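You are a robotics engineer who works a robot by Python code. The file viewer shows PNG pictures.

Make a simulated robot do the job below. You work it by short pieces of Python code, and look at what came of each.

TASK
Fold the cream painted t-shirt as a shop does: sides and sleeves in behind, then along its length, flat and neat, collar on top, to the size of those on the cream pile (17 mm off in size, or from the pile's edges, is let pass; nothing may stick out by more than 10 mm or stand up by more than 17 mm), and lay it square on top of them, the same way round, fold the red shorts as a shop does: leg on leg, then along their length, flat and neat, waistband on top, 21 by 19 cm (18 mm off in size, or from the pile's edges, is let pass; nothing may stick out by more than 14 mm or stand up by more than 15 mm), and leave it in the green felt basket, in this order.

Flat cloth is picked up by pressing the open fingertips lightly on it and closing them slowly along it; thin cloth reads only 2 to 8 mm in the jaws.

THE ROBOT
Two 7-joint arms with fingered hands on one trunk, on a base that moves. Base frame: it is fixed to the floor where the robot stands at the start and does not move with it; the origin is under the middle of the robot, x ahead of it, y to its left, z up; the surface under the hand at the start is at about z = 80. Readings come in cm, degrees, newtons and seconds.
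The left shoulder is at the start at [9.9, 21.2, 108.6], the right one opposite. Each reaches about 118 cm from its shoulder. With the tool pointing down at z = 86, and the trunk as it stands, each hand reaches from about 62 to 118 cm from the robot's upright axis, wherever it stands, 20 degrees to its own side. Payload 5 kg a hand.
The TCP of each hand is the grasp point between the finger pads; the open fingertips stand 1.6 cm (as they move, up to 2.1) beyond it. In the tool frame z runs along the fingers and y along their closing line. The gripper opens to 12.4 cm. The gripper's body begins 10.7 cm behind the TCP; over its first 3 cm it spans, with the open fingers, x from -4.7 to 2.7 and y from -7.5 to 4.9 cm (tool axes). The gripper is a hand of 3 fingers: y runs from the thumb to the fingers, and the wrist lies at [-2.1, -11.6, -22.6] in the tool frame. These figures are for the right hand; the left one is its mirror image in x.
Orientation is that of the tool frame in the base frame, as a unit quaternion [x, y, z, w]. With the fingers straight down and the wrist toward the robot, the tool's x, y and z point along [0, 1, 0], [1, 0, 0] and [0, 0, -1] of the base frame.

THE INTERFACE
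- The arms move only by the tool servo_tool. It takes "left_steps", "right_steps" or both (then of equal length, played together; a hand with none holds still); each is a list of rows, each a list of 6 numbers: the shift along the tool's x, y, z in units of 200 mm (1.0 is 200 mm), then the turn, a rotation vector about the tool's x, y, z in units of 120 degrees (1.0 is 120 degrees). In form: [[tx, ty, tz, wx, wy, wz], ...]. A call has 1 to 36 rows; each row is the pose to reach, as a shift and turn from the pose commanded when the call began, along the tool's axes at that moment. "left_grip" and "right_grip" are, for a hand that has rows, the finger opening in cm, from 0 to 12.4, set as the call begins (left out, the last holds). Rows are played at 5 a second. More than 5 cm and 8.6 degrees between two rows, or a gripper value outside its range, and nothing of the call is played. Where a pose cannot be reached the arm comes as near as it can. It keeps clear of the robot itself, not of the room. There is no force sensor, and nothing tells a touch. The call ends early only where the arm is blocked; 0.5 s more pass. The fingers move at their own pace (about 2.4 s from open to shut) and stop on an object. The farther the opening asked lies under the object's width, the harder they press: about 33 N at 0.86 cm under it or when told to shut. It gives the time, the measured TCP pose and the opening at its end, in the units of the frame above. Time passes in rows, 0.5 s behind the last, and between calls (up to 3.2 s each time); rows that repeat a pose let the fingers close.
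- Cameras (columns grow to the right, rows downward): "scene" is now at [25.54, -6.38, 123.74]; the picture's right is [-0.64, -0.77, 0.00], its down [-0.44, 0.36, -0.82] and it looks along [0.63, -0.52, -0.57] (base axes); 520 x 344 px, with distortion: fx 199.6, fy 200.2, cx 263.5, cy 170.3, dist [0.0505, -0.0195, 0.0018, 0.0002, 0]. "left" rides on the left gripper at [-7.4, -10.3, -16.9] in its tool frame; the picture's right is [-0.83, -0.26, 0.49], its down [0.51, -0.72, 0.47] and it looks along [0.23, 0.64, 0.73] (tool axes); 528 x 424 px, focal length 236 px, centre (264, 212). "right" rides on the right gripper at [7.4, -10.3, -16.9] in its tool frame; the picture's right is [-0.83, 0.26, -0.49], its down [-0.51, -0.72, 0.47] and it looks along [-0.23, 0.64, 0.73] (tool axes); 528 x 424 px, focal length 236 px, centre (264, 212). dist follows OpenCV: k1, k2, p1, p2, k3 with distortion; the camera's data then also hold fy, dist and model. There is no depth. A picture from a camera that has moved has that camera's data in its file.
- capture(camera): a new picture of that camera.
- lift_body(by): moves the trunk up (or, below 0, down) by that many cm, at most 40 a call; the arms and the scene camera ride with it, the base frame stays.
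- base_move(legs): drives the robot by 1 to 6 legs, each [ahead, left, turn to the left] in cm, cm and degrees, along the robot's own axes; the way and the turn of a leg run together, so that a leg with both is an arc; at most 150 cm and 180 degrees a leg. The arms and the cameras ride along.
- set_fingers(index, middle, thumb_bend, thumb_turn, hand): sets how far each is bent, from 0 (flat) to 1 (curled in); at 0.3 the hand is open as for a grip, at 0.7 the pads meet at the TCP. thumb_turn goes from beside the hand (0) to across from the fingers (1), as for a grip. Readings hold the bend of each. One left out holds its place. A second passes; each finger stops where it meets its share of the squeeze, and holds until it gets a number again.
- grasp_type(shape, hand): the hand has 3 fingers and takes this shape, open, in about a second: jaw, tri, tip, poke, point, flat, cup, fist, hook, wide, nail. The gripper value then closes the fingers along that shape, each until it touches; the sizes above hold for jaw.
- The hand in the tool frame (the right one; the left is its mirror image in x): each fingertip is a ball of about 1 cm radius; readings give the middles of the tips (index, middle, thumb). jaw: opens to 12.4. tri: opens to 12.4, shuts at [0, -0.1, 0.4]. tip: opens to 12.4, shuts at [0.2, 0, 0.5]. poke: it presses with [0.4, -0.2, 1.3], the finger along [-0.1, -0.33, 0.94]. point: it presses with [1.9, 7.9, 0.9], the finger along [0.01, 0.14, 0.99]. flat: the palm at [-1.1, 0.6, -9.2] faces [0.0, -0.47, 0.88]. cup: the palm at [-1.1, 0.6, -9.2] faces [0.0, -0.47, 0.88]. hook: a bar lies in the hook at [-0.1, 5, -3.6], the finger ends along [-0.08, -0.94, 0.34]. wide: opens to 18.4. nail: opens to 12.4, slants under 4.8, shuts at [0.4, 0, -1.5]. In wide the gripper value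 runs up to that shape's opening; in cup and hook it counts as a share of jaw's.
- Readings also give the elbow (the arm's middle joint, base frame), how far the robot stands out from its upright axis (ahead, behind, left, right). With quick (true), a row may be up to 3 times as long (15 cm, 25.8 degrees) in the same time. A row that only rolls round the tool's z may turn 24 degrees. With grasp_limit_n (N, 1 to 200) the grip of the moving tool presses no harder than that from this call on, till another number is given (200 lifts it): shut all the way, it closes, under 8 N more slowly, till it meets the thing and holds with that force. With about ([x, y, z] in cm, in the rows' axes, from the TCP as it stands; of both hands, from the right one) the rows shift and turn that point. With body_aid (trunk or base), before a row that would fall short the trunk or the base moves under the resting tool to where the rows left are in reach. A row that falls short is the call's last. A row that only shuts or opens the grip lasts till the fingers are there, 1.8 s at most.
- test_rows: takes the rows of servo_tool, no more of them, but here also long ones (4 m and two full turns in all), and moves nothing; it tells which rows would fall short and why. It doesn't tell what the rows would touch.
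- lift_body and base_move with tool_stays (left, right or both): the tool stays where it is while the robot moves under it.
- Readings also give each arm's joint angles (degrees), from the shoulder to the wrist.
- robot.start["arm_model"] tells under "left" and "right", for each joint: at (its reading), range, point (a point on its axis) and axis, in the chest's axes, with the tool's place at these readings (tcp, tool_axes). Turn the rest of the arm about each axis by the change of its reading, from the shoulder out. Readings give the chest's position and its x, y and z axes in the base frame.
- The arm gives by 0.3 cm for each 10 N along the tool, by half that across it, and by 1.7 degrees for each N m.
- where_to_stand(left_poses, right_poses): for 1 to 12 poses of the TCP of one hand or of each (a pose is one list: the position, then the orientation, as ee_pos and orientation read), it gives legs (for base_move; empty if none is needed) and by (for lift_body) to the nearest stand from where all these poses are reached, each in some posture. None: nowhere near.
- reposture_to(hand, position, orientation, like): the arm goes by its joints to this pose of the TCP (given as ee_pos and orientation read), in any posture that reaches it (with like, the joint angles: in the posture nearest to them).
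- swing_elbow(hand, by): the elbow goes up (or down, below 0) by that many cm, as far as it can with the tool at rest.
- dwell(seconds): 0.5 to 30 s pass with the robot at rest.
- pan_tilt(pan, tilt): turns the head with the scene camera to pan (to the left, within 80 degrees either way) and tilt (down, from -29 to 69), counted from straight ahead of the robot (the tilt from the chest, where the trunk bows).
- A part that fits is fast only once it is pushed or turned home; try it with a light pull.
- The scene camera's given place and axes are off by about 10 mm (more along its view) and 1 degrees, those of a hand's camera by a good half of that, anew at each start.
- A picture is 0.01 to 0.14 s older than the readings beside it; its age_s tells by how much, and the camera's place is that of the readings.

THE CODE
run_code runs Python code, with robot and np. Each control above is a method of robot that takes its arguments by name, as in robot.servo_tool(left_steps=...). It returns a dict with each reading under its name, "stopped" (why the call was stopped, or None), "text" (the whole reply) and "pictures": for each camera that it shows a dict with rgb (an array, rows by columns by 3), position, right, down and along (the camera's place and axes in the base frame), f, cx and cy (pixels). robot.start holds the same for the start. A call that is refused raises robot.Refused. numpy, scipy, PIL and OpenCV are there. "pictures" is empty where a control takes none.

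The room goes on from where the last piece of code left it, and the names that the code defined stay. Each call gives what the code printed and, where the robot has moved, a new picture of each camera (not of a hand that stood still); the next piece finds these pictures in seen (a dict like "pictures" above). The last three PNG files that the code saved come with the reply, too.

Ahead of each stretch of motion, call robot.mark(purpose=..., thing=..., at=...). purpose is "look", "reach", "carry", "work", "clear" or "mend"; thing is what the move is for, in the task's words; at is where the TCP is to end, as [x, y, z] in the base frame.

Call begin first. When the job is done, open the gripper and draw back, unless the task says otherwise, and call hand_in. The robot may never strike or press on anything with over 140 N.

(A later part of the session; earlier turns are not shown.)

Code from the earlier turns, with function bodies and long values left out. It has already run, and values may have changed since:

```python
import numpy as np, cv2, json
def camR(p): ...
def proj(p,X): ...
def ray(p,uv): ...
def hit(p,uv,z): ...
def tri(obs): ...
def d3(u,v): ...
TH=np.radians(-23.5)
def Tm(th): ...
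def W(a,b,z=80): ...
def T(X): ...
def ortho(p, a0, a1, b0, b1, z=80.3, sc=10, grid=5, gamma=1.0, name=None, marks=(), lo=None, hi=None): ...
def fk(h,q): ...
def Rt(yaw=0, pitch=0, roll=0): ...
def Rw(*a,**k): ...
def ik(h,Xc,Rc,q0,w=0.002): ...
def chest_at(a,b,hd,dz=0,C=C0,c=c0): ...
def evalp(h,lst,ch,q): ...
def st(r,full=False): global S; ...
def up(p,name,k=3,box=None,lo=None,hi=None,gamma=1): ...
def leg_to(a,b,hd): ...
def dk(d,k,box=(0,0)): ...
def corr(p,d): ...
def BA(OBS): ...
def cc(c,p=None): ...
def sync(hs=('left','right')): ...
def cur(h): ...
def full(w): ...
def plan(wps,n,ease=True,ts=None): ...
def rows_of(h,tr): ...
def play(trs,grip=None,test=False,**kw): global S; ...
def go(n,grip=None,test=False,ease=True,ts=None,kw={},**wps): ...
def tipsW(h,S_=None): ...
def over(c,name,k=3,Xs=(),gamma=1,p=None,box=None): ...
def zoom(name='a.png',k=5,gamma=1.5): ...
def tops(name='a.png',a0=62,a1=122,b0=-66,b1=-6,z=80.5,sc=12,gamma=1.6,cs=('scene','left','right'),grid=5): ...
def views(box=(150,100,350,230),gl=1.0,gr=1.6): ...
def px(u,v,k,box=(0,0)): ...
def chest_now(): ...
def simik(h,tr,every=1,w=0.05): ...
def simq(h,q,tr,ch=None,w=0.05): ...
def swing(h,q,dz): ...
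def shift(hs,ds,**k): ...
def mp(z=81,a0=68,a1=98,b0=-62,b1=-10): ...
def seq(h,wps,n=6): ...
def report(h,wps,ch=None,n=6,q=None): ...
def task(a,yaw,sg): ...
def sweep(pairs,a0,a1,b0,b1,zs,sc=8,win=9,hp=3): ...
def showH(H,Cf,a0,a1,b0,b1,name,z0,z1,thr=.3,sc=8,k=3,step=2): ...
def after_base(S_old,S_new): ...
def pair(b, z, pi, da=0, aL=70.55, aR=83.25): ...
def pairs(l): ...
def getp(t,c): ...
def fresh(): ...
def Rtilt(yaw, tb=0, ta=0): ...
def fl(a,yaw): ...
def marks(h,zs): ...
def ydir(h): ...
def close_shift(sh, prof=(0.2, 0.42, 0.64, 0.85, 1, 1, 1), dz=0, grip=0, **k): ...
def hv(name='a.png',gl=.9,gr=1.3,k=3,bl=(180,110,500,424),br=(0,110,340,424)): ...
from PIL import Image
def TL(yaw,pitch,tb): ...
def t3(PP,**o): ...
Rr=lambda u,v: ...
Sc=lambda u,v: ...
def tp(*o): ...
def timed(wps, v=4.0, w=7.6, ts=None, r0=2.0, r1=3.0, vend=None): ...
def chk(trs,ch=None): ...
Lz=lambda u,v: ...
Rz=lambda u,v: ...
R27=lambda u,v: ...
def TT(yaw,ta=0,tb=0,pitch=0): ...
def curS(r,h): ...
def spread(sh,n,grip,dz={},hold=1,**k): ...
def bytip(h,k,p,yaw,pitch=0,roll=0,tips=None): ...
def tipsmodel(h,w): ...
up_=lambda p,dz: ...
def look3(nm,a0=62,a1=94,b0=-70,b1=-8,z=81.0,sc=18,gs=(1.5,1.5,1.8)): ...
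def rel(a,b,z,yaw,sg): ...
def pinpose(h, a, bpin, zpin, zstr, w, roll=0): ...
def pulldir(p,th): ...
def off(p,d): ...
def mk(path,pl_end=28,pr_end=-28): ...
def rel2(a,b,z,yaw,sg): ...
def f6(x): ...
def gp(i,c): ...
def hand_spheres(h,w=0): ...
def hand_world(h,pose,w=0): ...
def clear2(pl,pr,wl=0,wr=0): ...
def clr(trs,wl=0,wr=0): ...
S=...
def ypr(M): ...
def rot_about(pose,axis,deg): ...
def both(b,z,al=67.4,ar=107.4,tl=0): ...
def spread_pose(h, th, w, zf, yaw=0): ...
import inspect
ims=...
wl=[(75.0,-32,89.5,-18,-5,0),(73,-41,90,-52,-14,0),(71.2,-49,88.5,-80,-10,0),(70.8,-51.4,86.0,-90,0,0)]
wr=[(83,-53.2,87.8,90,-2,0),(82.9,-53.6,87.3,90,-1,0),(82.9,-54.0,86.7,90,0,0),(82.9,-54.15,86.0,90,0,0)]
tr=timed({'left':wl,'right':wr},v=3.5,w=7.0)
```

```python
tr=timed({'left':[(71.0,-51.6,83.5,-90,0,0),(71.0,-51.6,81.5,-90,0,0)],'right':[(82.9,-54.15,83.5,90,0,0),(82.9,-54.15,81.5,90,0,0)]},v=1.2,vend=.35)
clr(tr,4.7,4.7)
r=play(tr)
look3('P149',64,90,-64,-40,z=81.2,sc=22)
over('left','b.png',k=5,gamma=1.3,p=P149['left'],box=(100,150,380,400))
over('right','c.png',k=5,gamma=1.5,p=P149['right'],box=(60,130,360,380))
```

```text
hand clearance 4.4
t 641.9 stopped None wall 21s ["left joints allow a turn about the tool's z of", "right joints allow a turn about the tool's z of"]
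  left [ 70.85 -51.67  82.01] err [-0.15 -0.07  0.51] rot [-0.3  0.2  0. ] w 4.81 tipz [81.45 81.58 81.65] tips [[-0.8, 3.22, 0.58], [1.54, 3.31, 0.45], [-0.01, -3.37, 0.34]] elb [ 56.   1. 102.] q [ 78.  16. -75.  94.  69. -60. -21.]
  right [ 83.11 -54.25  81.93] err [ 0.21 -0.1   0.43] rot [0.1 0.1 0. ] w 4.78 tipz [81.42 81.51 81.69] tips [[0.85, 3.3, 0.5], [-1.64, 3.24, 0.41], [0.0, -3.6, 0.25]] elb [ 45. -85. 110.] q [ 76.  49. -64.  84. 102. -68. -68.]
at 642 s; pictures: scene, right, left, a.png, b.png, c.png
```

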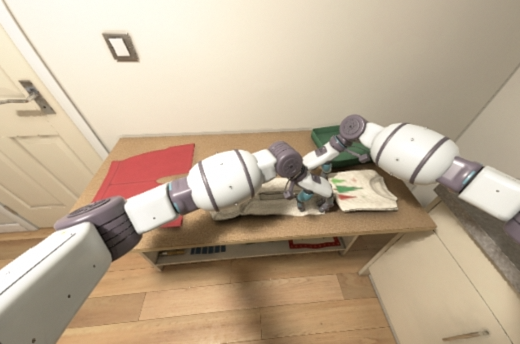

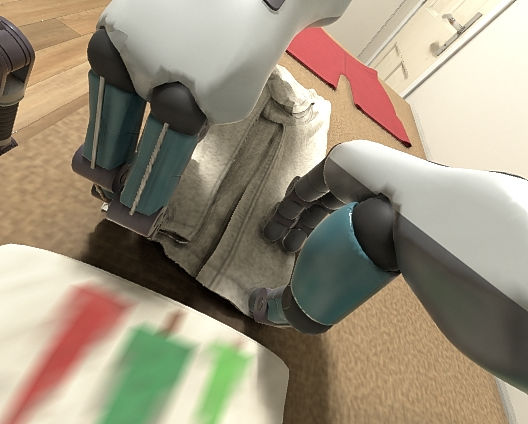

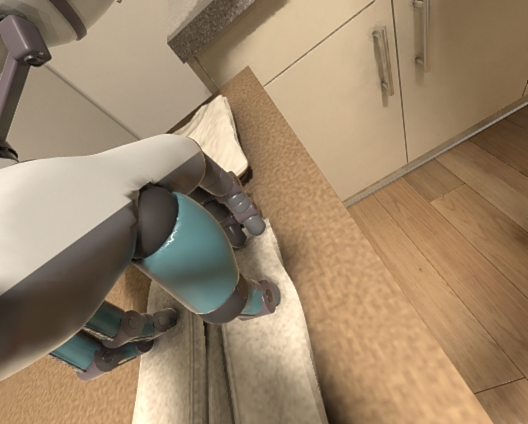

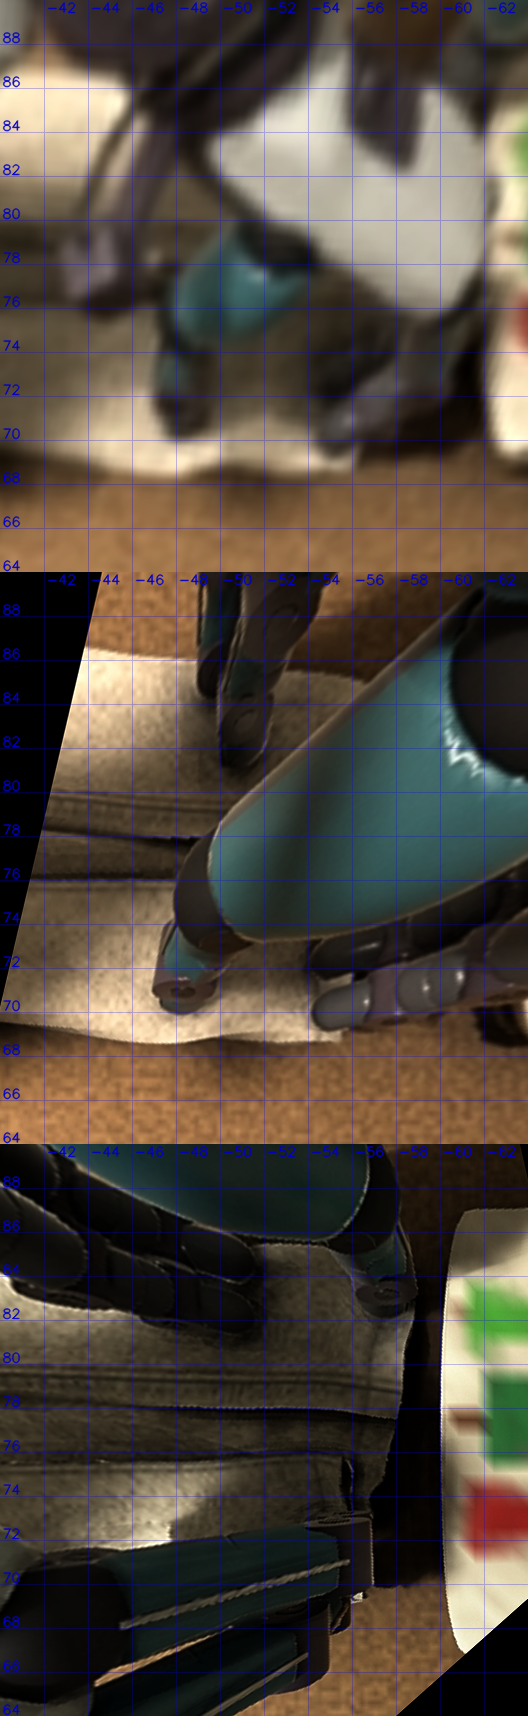

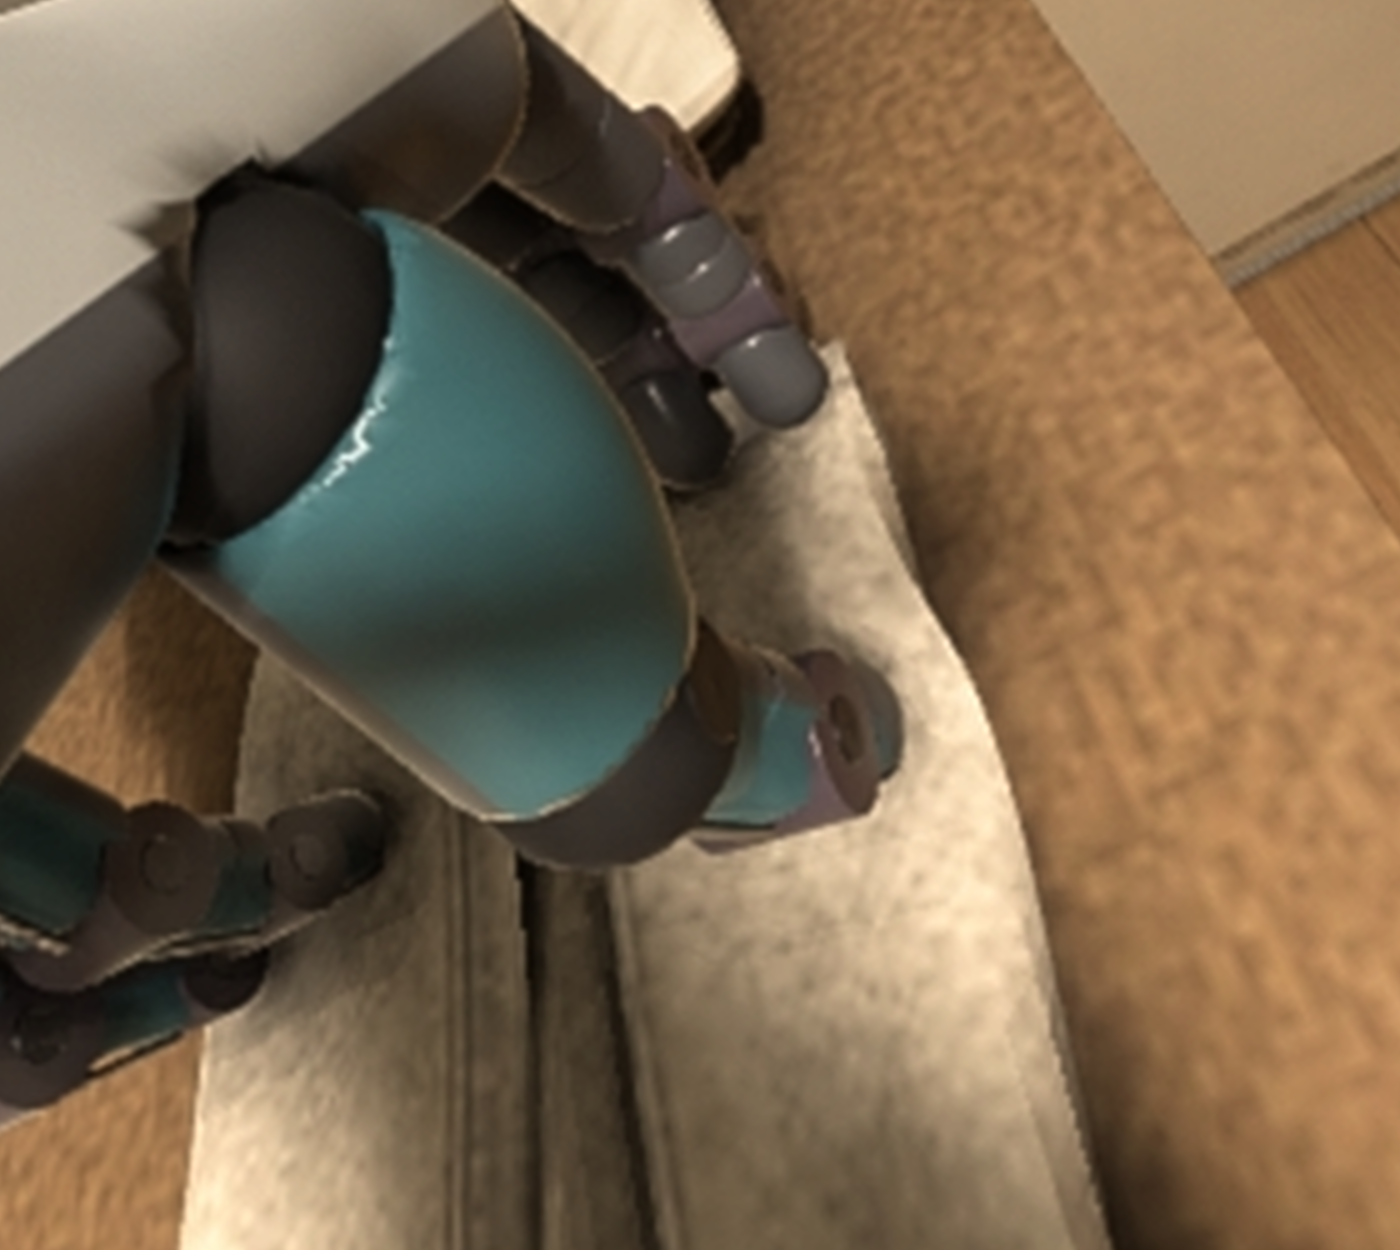

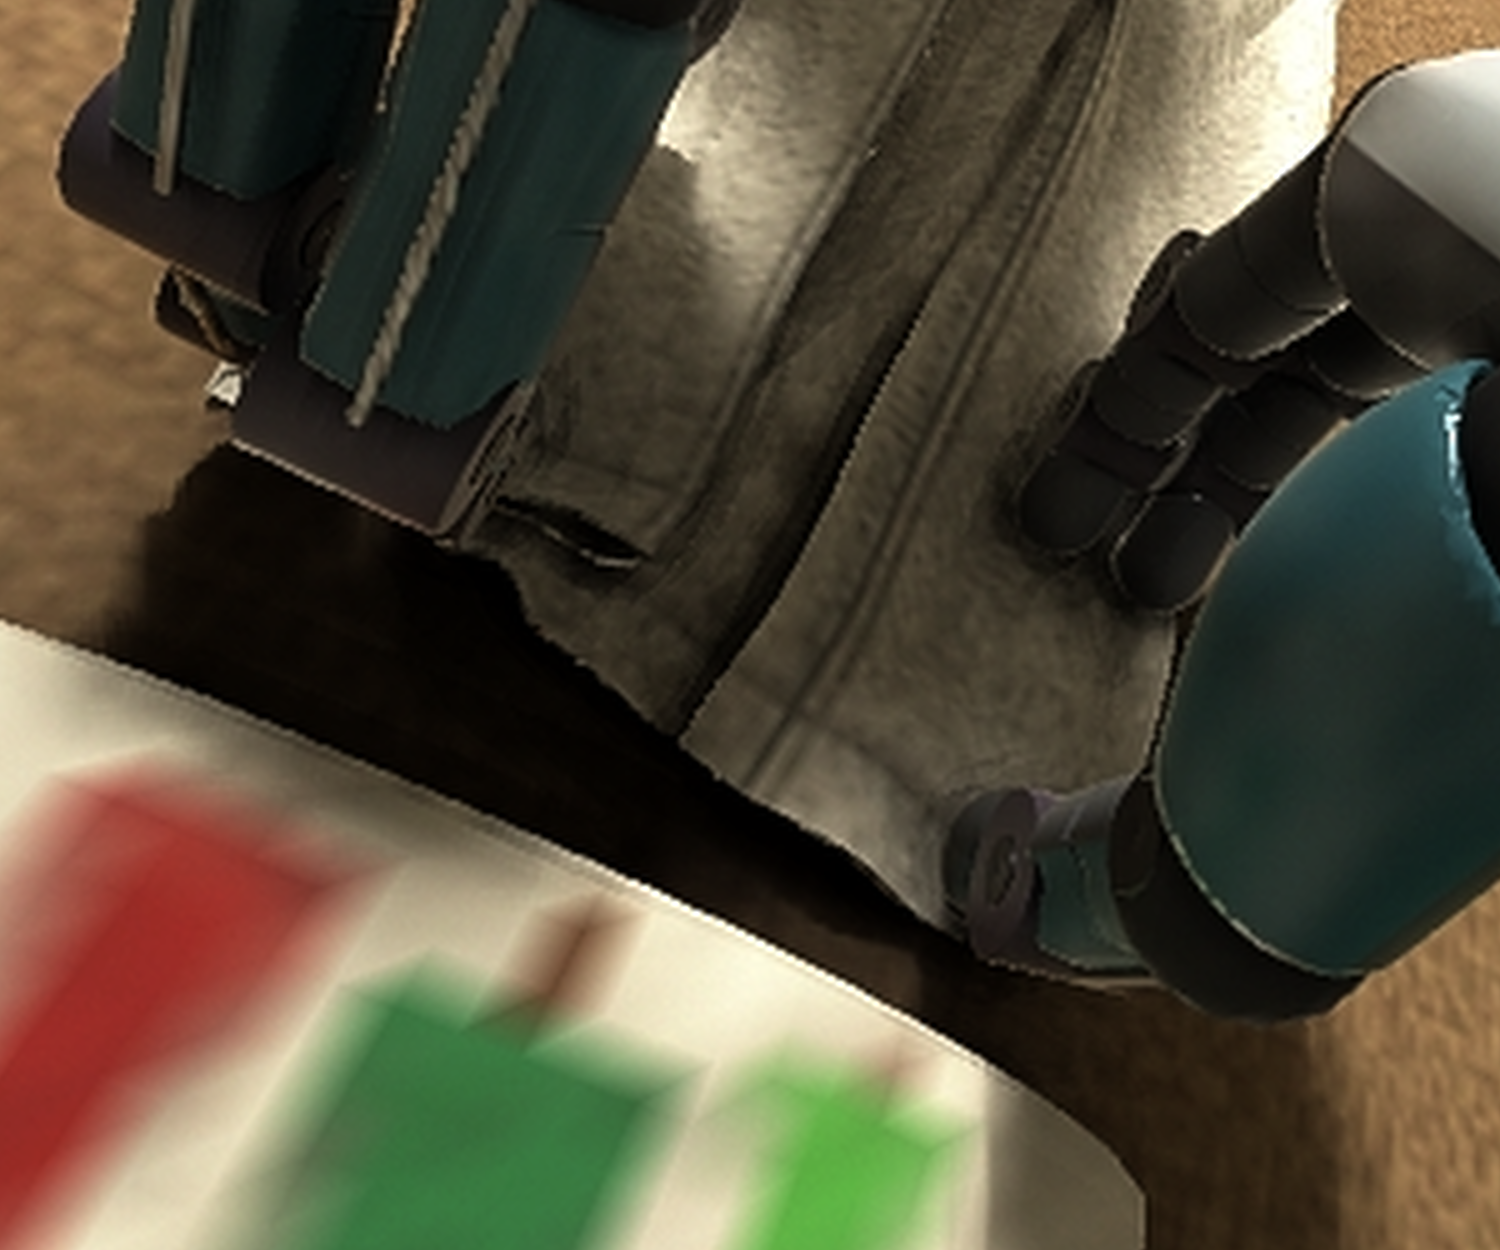

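```python
r=close_shift({'left':-0.9,'right':0.9},dz=0.2,grasp_limit_n=18)
fresh(); P150={k:dict(v) for k,v in seen.items()}
over('left','b.png',k=5,gamma=1.3,p=P150['left'],box=(100,150,380,400))
over('right','c.png',k=5,gamma=1.2,p=P150['right'],box=(60,130,360,380))
```

```text
t 643.9 stopped None wall 29s ["left joints allow a turn about the tool's z of", "right joints allow a turn about the tool's z of"]
  left [ 70.74 -50.85  81.91] err [-0.26 -0.15  0.21] rot [-0.2  0.   0. ] w 0.16 tipz [81.27 81.43 81.38] tips [[-0.89, 1.08, 0.64], [1.48, 1.2, 0.49], [-0.01, -1.53, 0.52]] elb [ 56.   2. 102.] q [ 77.  17. -75.  94.  70. -60. -22.]
  right [ 83.02 -53.28  82.15] err [ 0.12 -0.03  0.45] rot [ 0.3  0.2 -0.1] w 0.02 tipz [81.53 81.6  81.74] tips [[0.79, 0.97, 0.62], [-1.57, 0.79, 0.54], [-0.02, -1.46, 0.42]] elb [ 46. -85. 110.] q [ 76.  48. -64.  84. 101. -68. -67.]
at 644 s; pictures: scene, right, left, b.png, c.png
```

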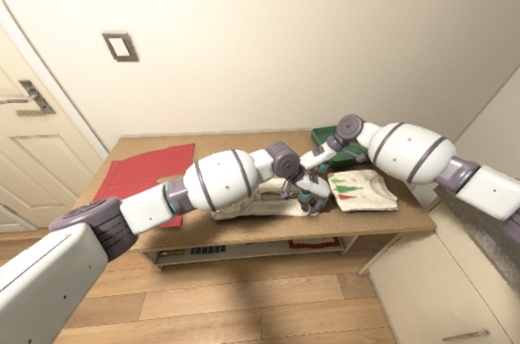

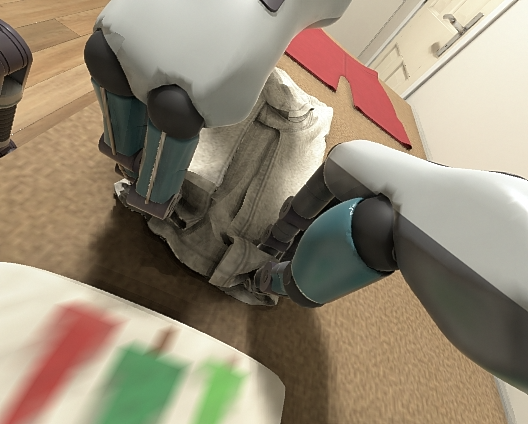

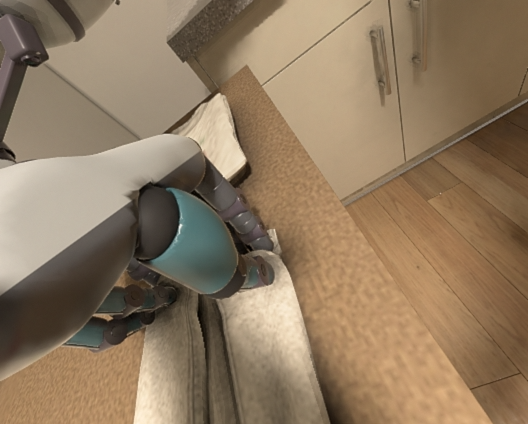

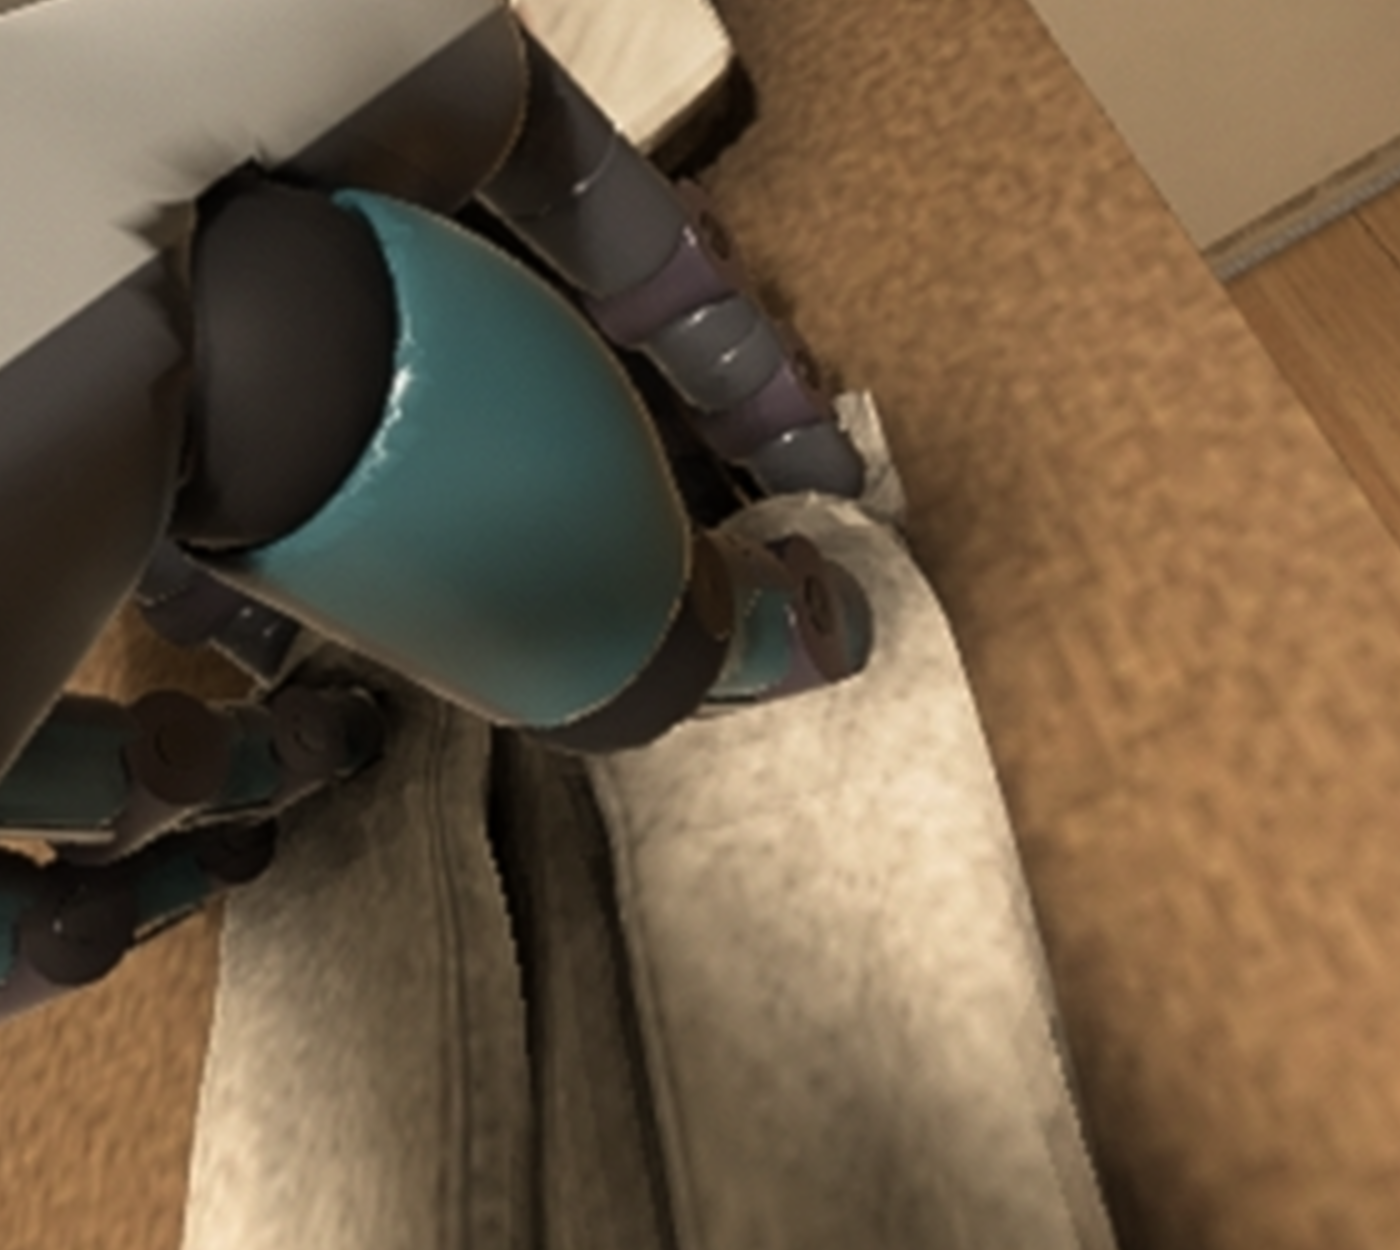

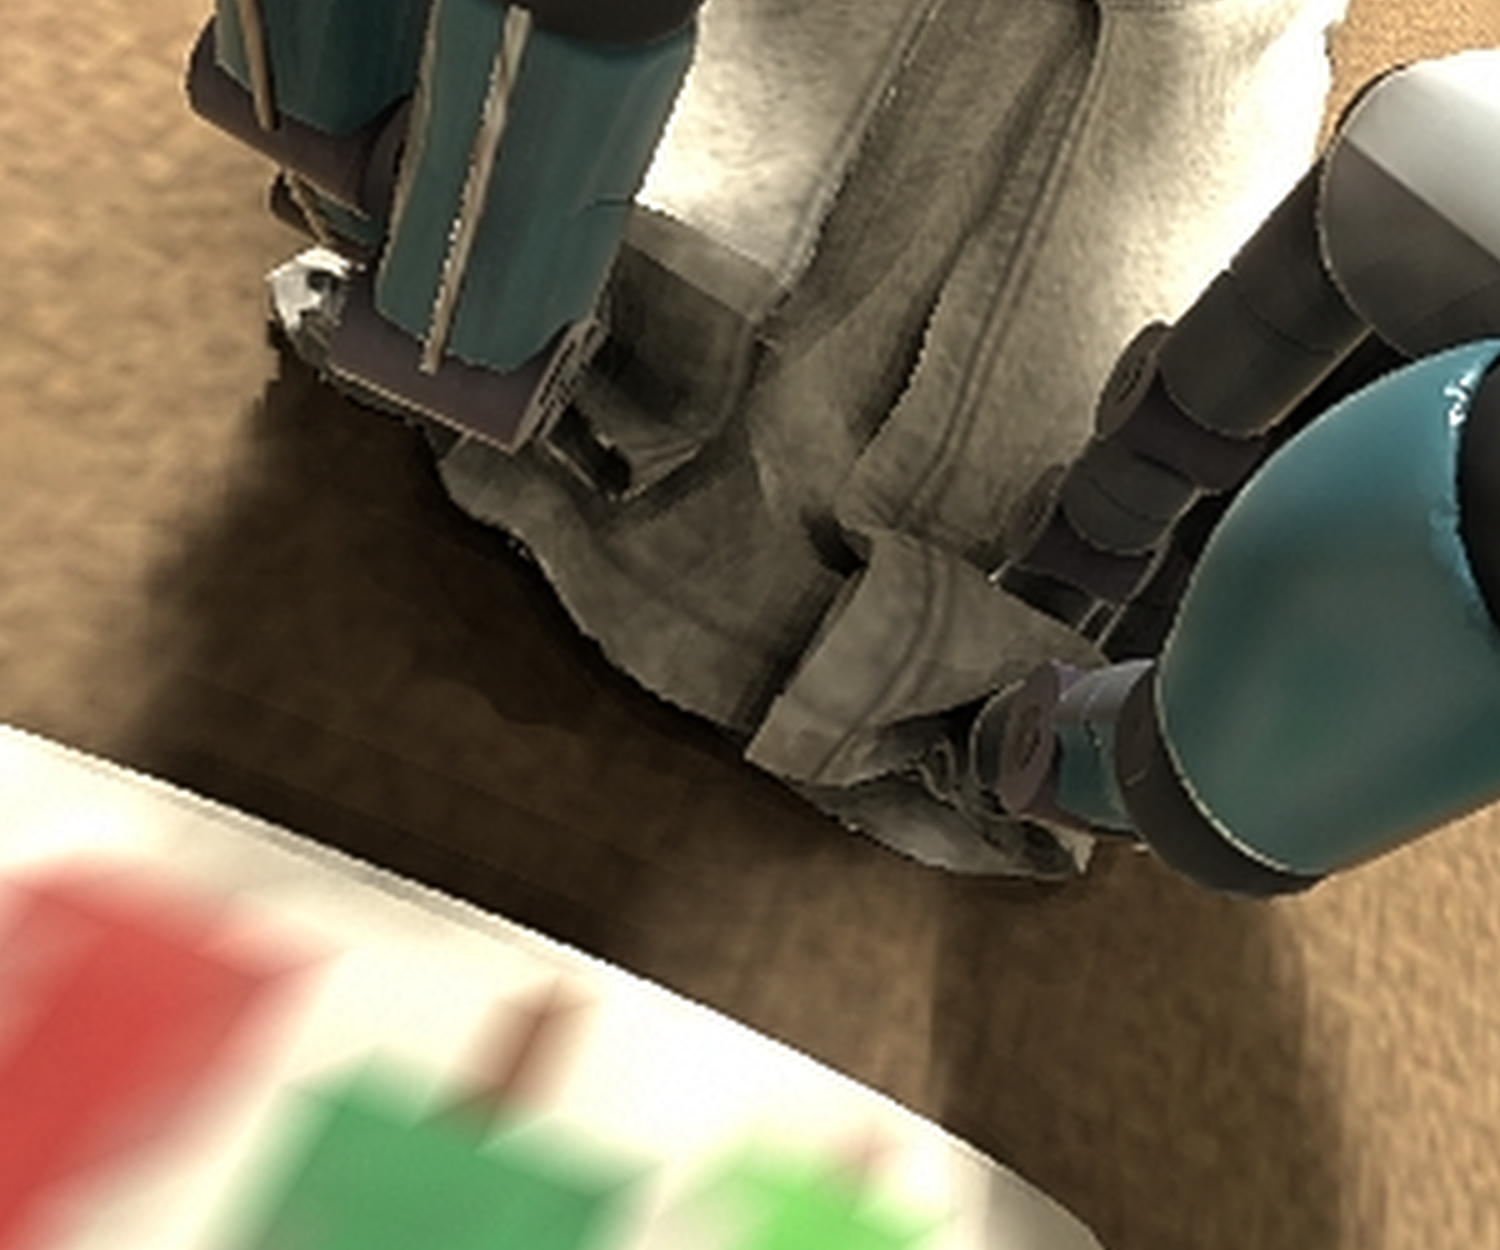

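```python
robot.mark(purpose="carry",thing="cream painted t-shirt",at=[float(x) for x in W(71.0,-72.7,86.2)])
tr=timed({'left':[(71.0,-51.4,84.0,-90,1,0),(71.0,-54.0,88.5,-90,6,0)],'right':[(82.9,-53.5,84.0,90,-1,0),(83.0,-54.9,88.5,90,-6,0)]},v=1.2,r0=2,r1=2)
clr(tr); chk(tr)
r=play(tr)
fresh(); P151={k:dict(v) for k,v in seen.items()}
over('left','b.png',k=3,gamma=1.3,p=P151['left'])
over('right','c.png',k=3,gamma=1.2,p=P151['right'])
over('scene','a.png',k=7,gamma=1.3,p=P151['scene'],box=(190,130,420,240))
```

```text
hand clearance 4.4
left 9 rows; maxstep 1.0 |q6|min 59.0 err 0.0 marg 39.0 end [ 79.  16. -72.  97.  72. -59. -20.] elb [ 57.   1. 104.]
right 9 rows; maxstep 1.0 |q6|min 67.0 err 0.0 marg 42.0 end [ 82.  51. -65.  89.  98. -73. -60.] elb [ 47. -86. 113.]
t 647.0 stopped None wall 74s ["left joints allow a turn about the tool's z of", "right joints allow a turn about the tool's z of"]
  left [ 70.91 -54.01  88.56] err [-0.09 -0.01  0.06] rot [-0.2  0.  -0. ] w 0.0 tipz [88.11 88.13 88.05] tips [[-0.75, 0.69, 0.53], [1.51, 0.58, 0.5], [0.02, -1.28, 0.37]] elb [ 57.   0. 103.] q [ 79.  16. -72.  97.  72. -59. -20.]
  right [ 82.95 -54.96  88.74] err [-0.05 -0.06  0.24] rot [0.2 0.1 0.2] w 0.02 tipz [88.09 88.22 88.46] tips [[0.96, 0.7, 0.58], [-1.6, 0.1, 0.51], [0.15, -1.28, 0.42]] elb [ 47. -86. 113.] q [ 83.  51. -65.  89.  98. -73. -59.]
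at 647 s; pictures: scene, right, left, b.png, c.png, a.png
```

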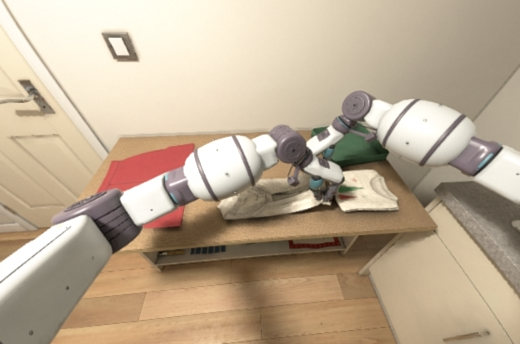

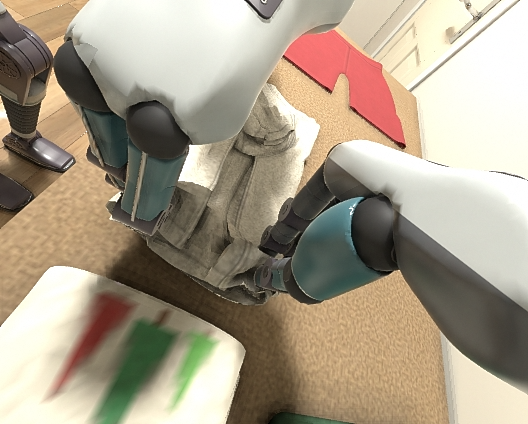

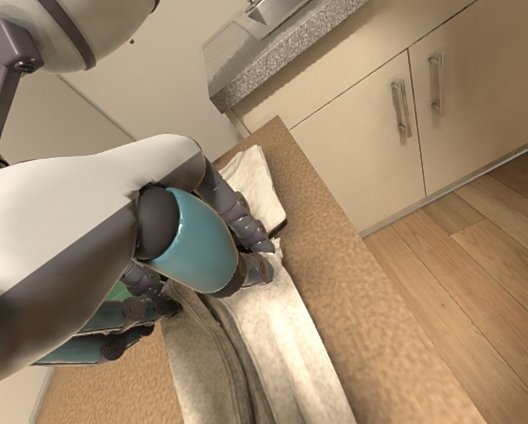

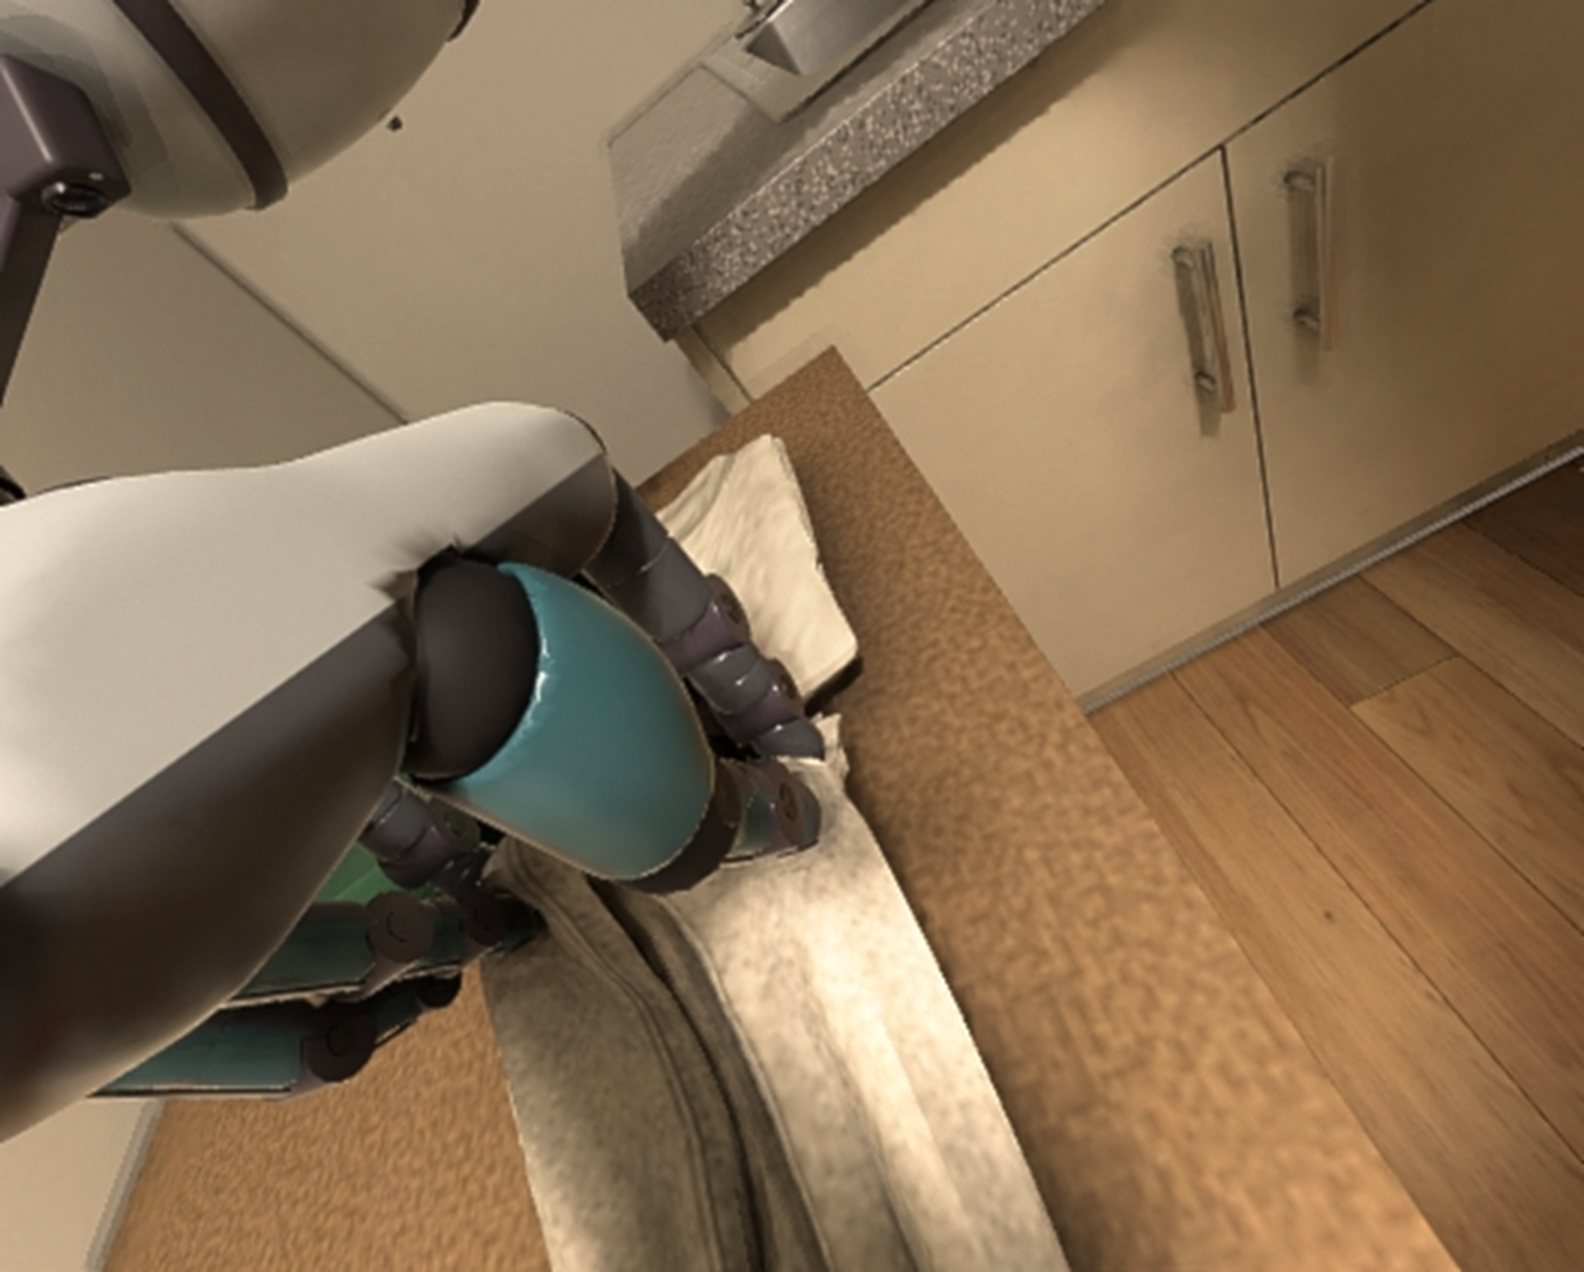

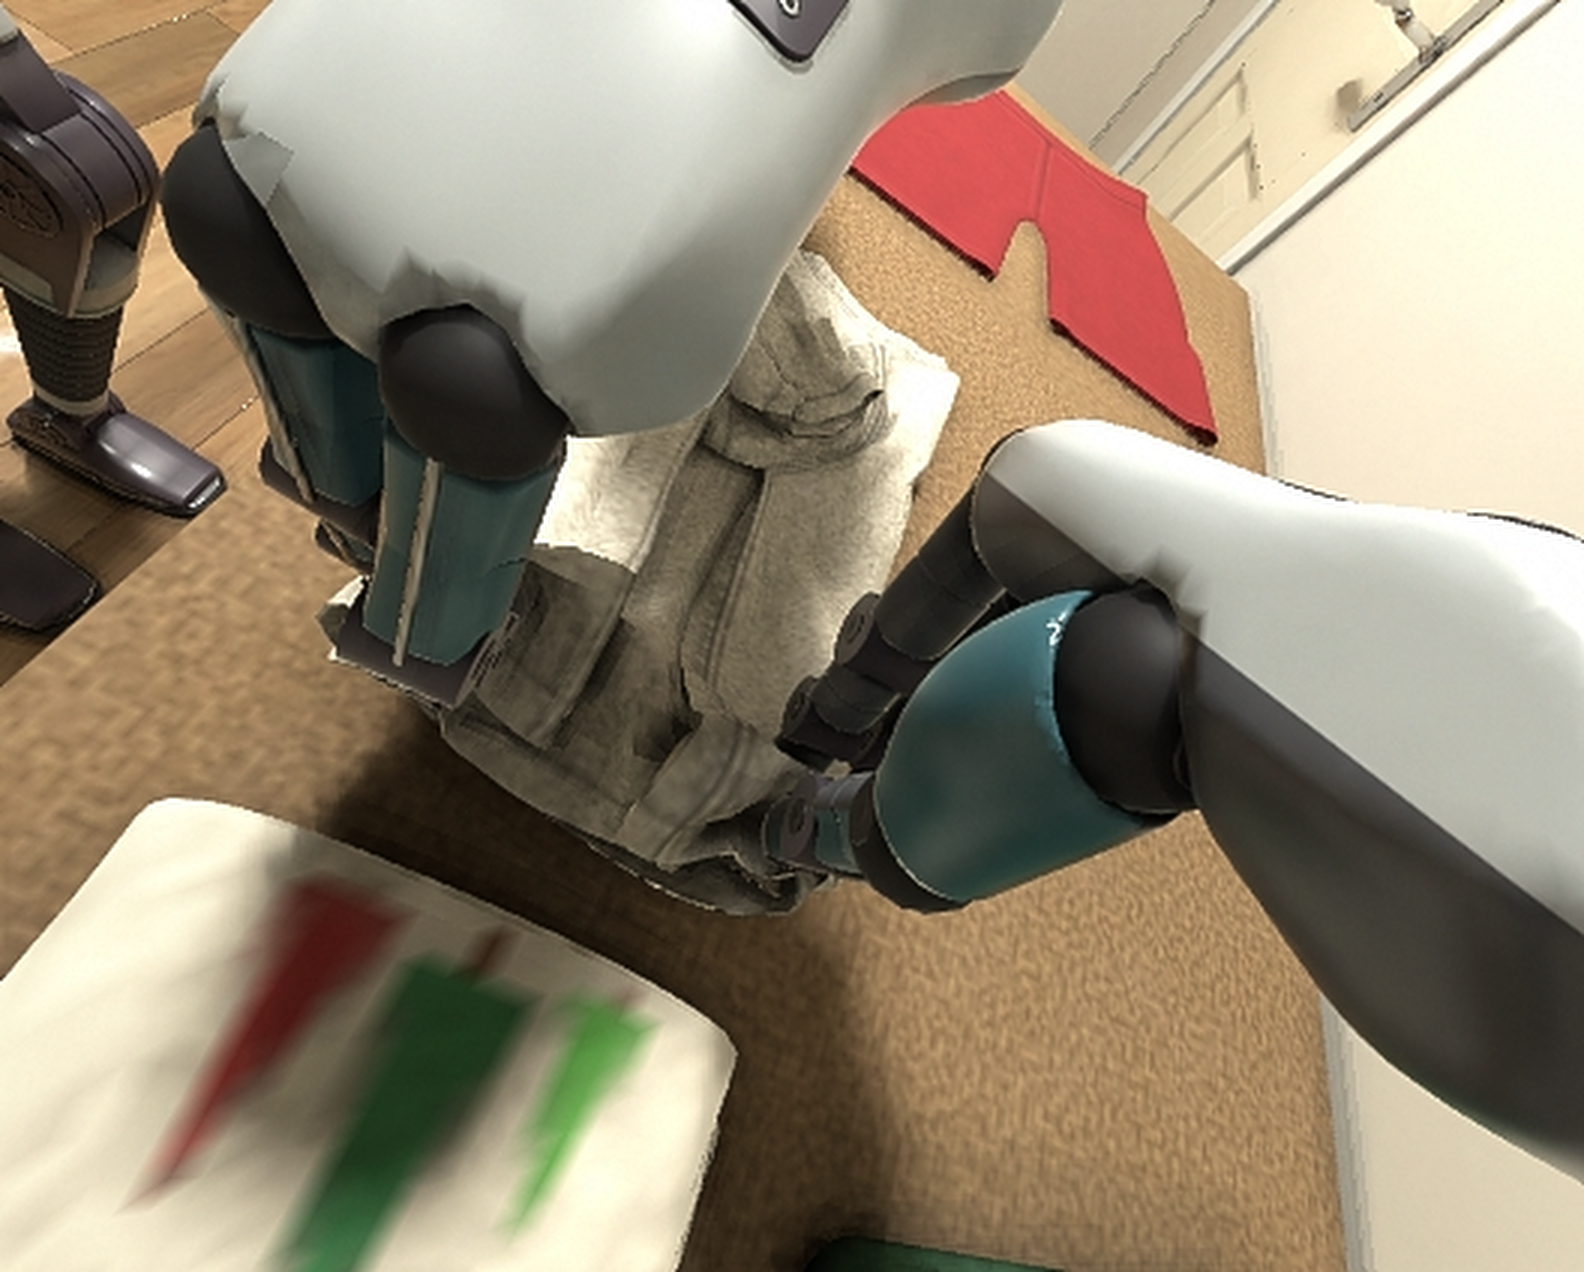

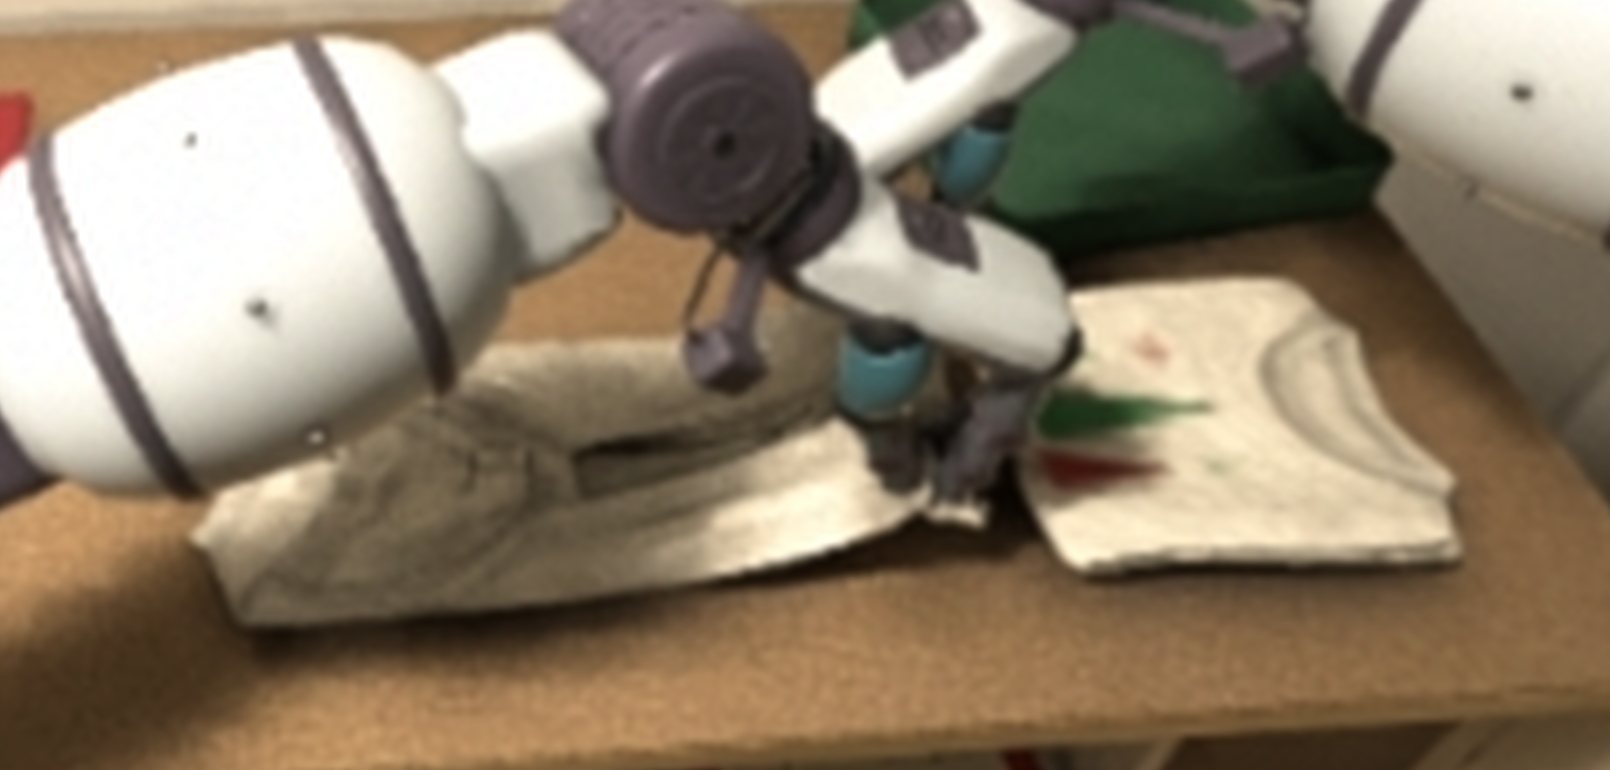

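```python
tr=timed({'left':[(71.0,-54.5,90.3,-90,24,0)],'right':[(83.0,-55.4,90.3,90,-24,0)]},v=1.2,w=5,r0=1.5,r1=1.5)
clr(tr); chk(tr)
r=play(tr)
fresh(); P152={k:dict(v) for k,v in seen.items()}
over('right','c.png',k=3,gamma=1.2,p=P152['right'])
over('scene','a.png',k=7,gamma=1.3,p=P152['scene'],box=(190,130,420,240))
print(T([*S['robot x, y, heading'][:2],0]),S['robot x, y, heading'][2]-np.degrees(TH), leg_to(11.2,-46.4,0))
```

```text
hand clearance 4.5
left 6 rows; maxstep 3.0 |q6|min 47.0 err 0.1 marg 39.0 end [ 71.  19. -65.  99.  81. -47. -32.] elb [53.  4. 99.]
right 6 rows; maxstep 3.0 |q6|min 74.0 err 0.0 marg 33.0 end [ 90.  47. -72.  92.  84. -82. -48.] elb [ 50. -84. 116.]
t 648.9 stopped None wall 37s ["left joints allow a turn about the tool's z of", "right joints allow a turn about the tool's z of"]
  left [ 70.83 -54.53  90.48] err [-0.17 -0.03  0.18] rot [ 0.1  0.  -0. ] w 0.0 tipz [90.28 90.23 89.62] tips [[-0.75, 0.69, 0.53], [1.53, 0.72, 0.59], [0.02, -1.28, 0.37]] elb [53.  4. 99.] q [ 71.  20. -65.  99.  81. -47. -32.]
  right [ 83.05 -55.61  90.42] err [ 0.05 -0.21  0.12] rot [-0.1  0.1  0.1] w 0.02 tipz [89.61 89.91 90.56] tips [[0.96, 0.7, 0.58], [-1.6, 0.1, 0.51], [0.15, -1.28, 0.42]] elb [ 50. -84. 116.] q [ 90.  47. -73.  92.  85. -82. -48.]
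[ 10.97528992 -30.05649699   0.        ] 0.10000000000000142 [0.21044762736162154, -16.343694959578453, -0.10000000000000142]
at 649 s; pictures: scene, right, left, c.png, a.png
```

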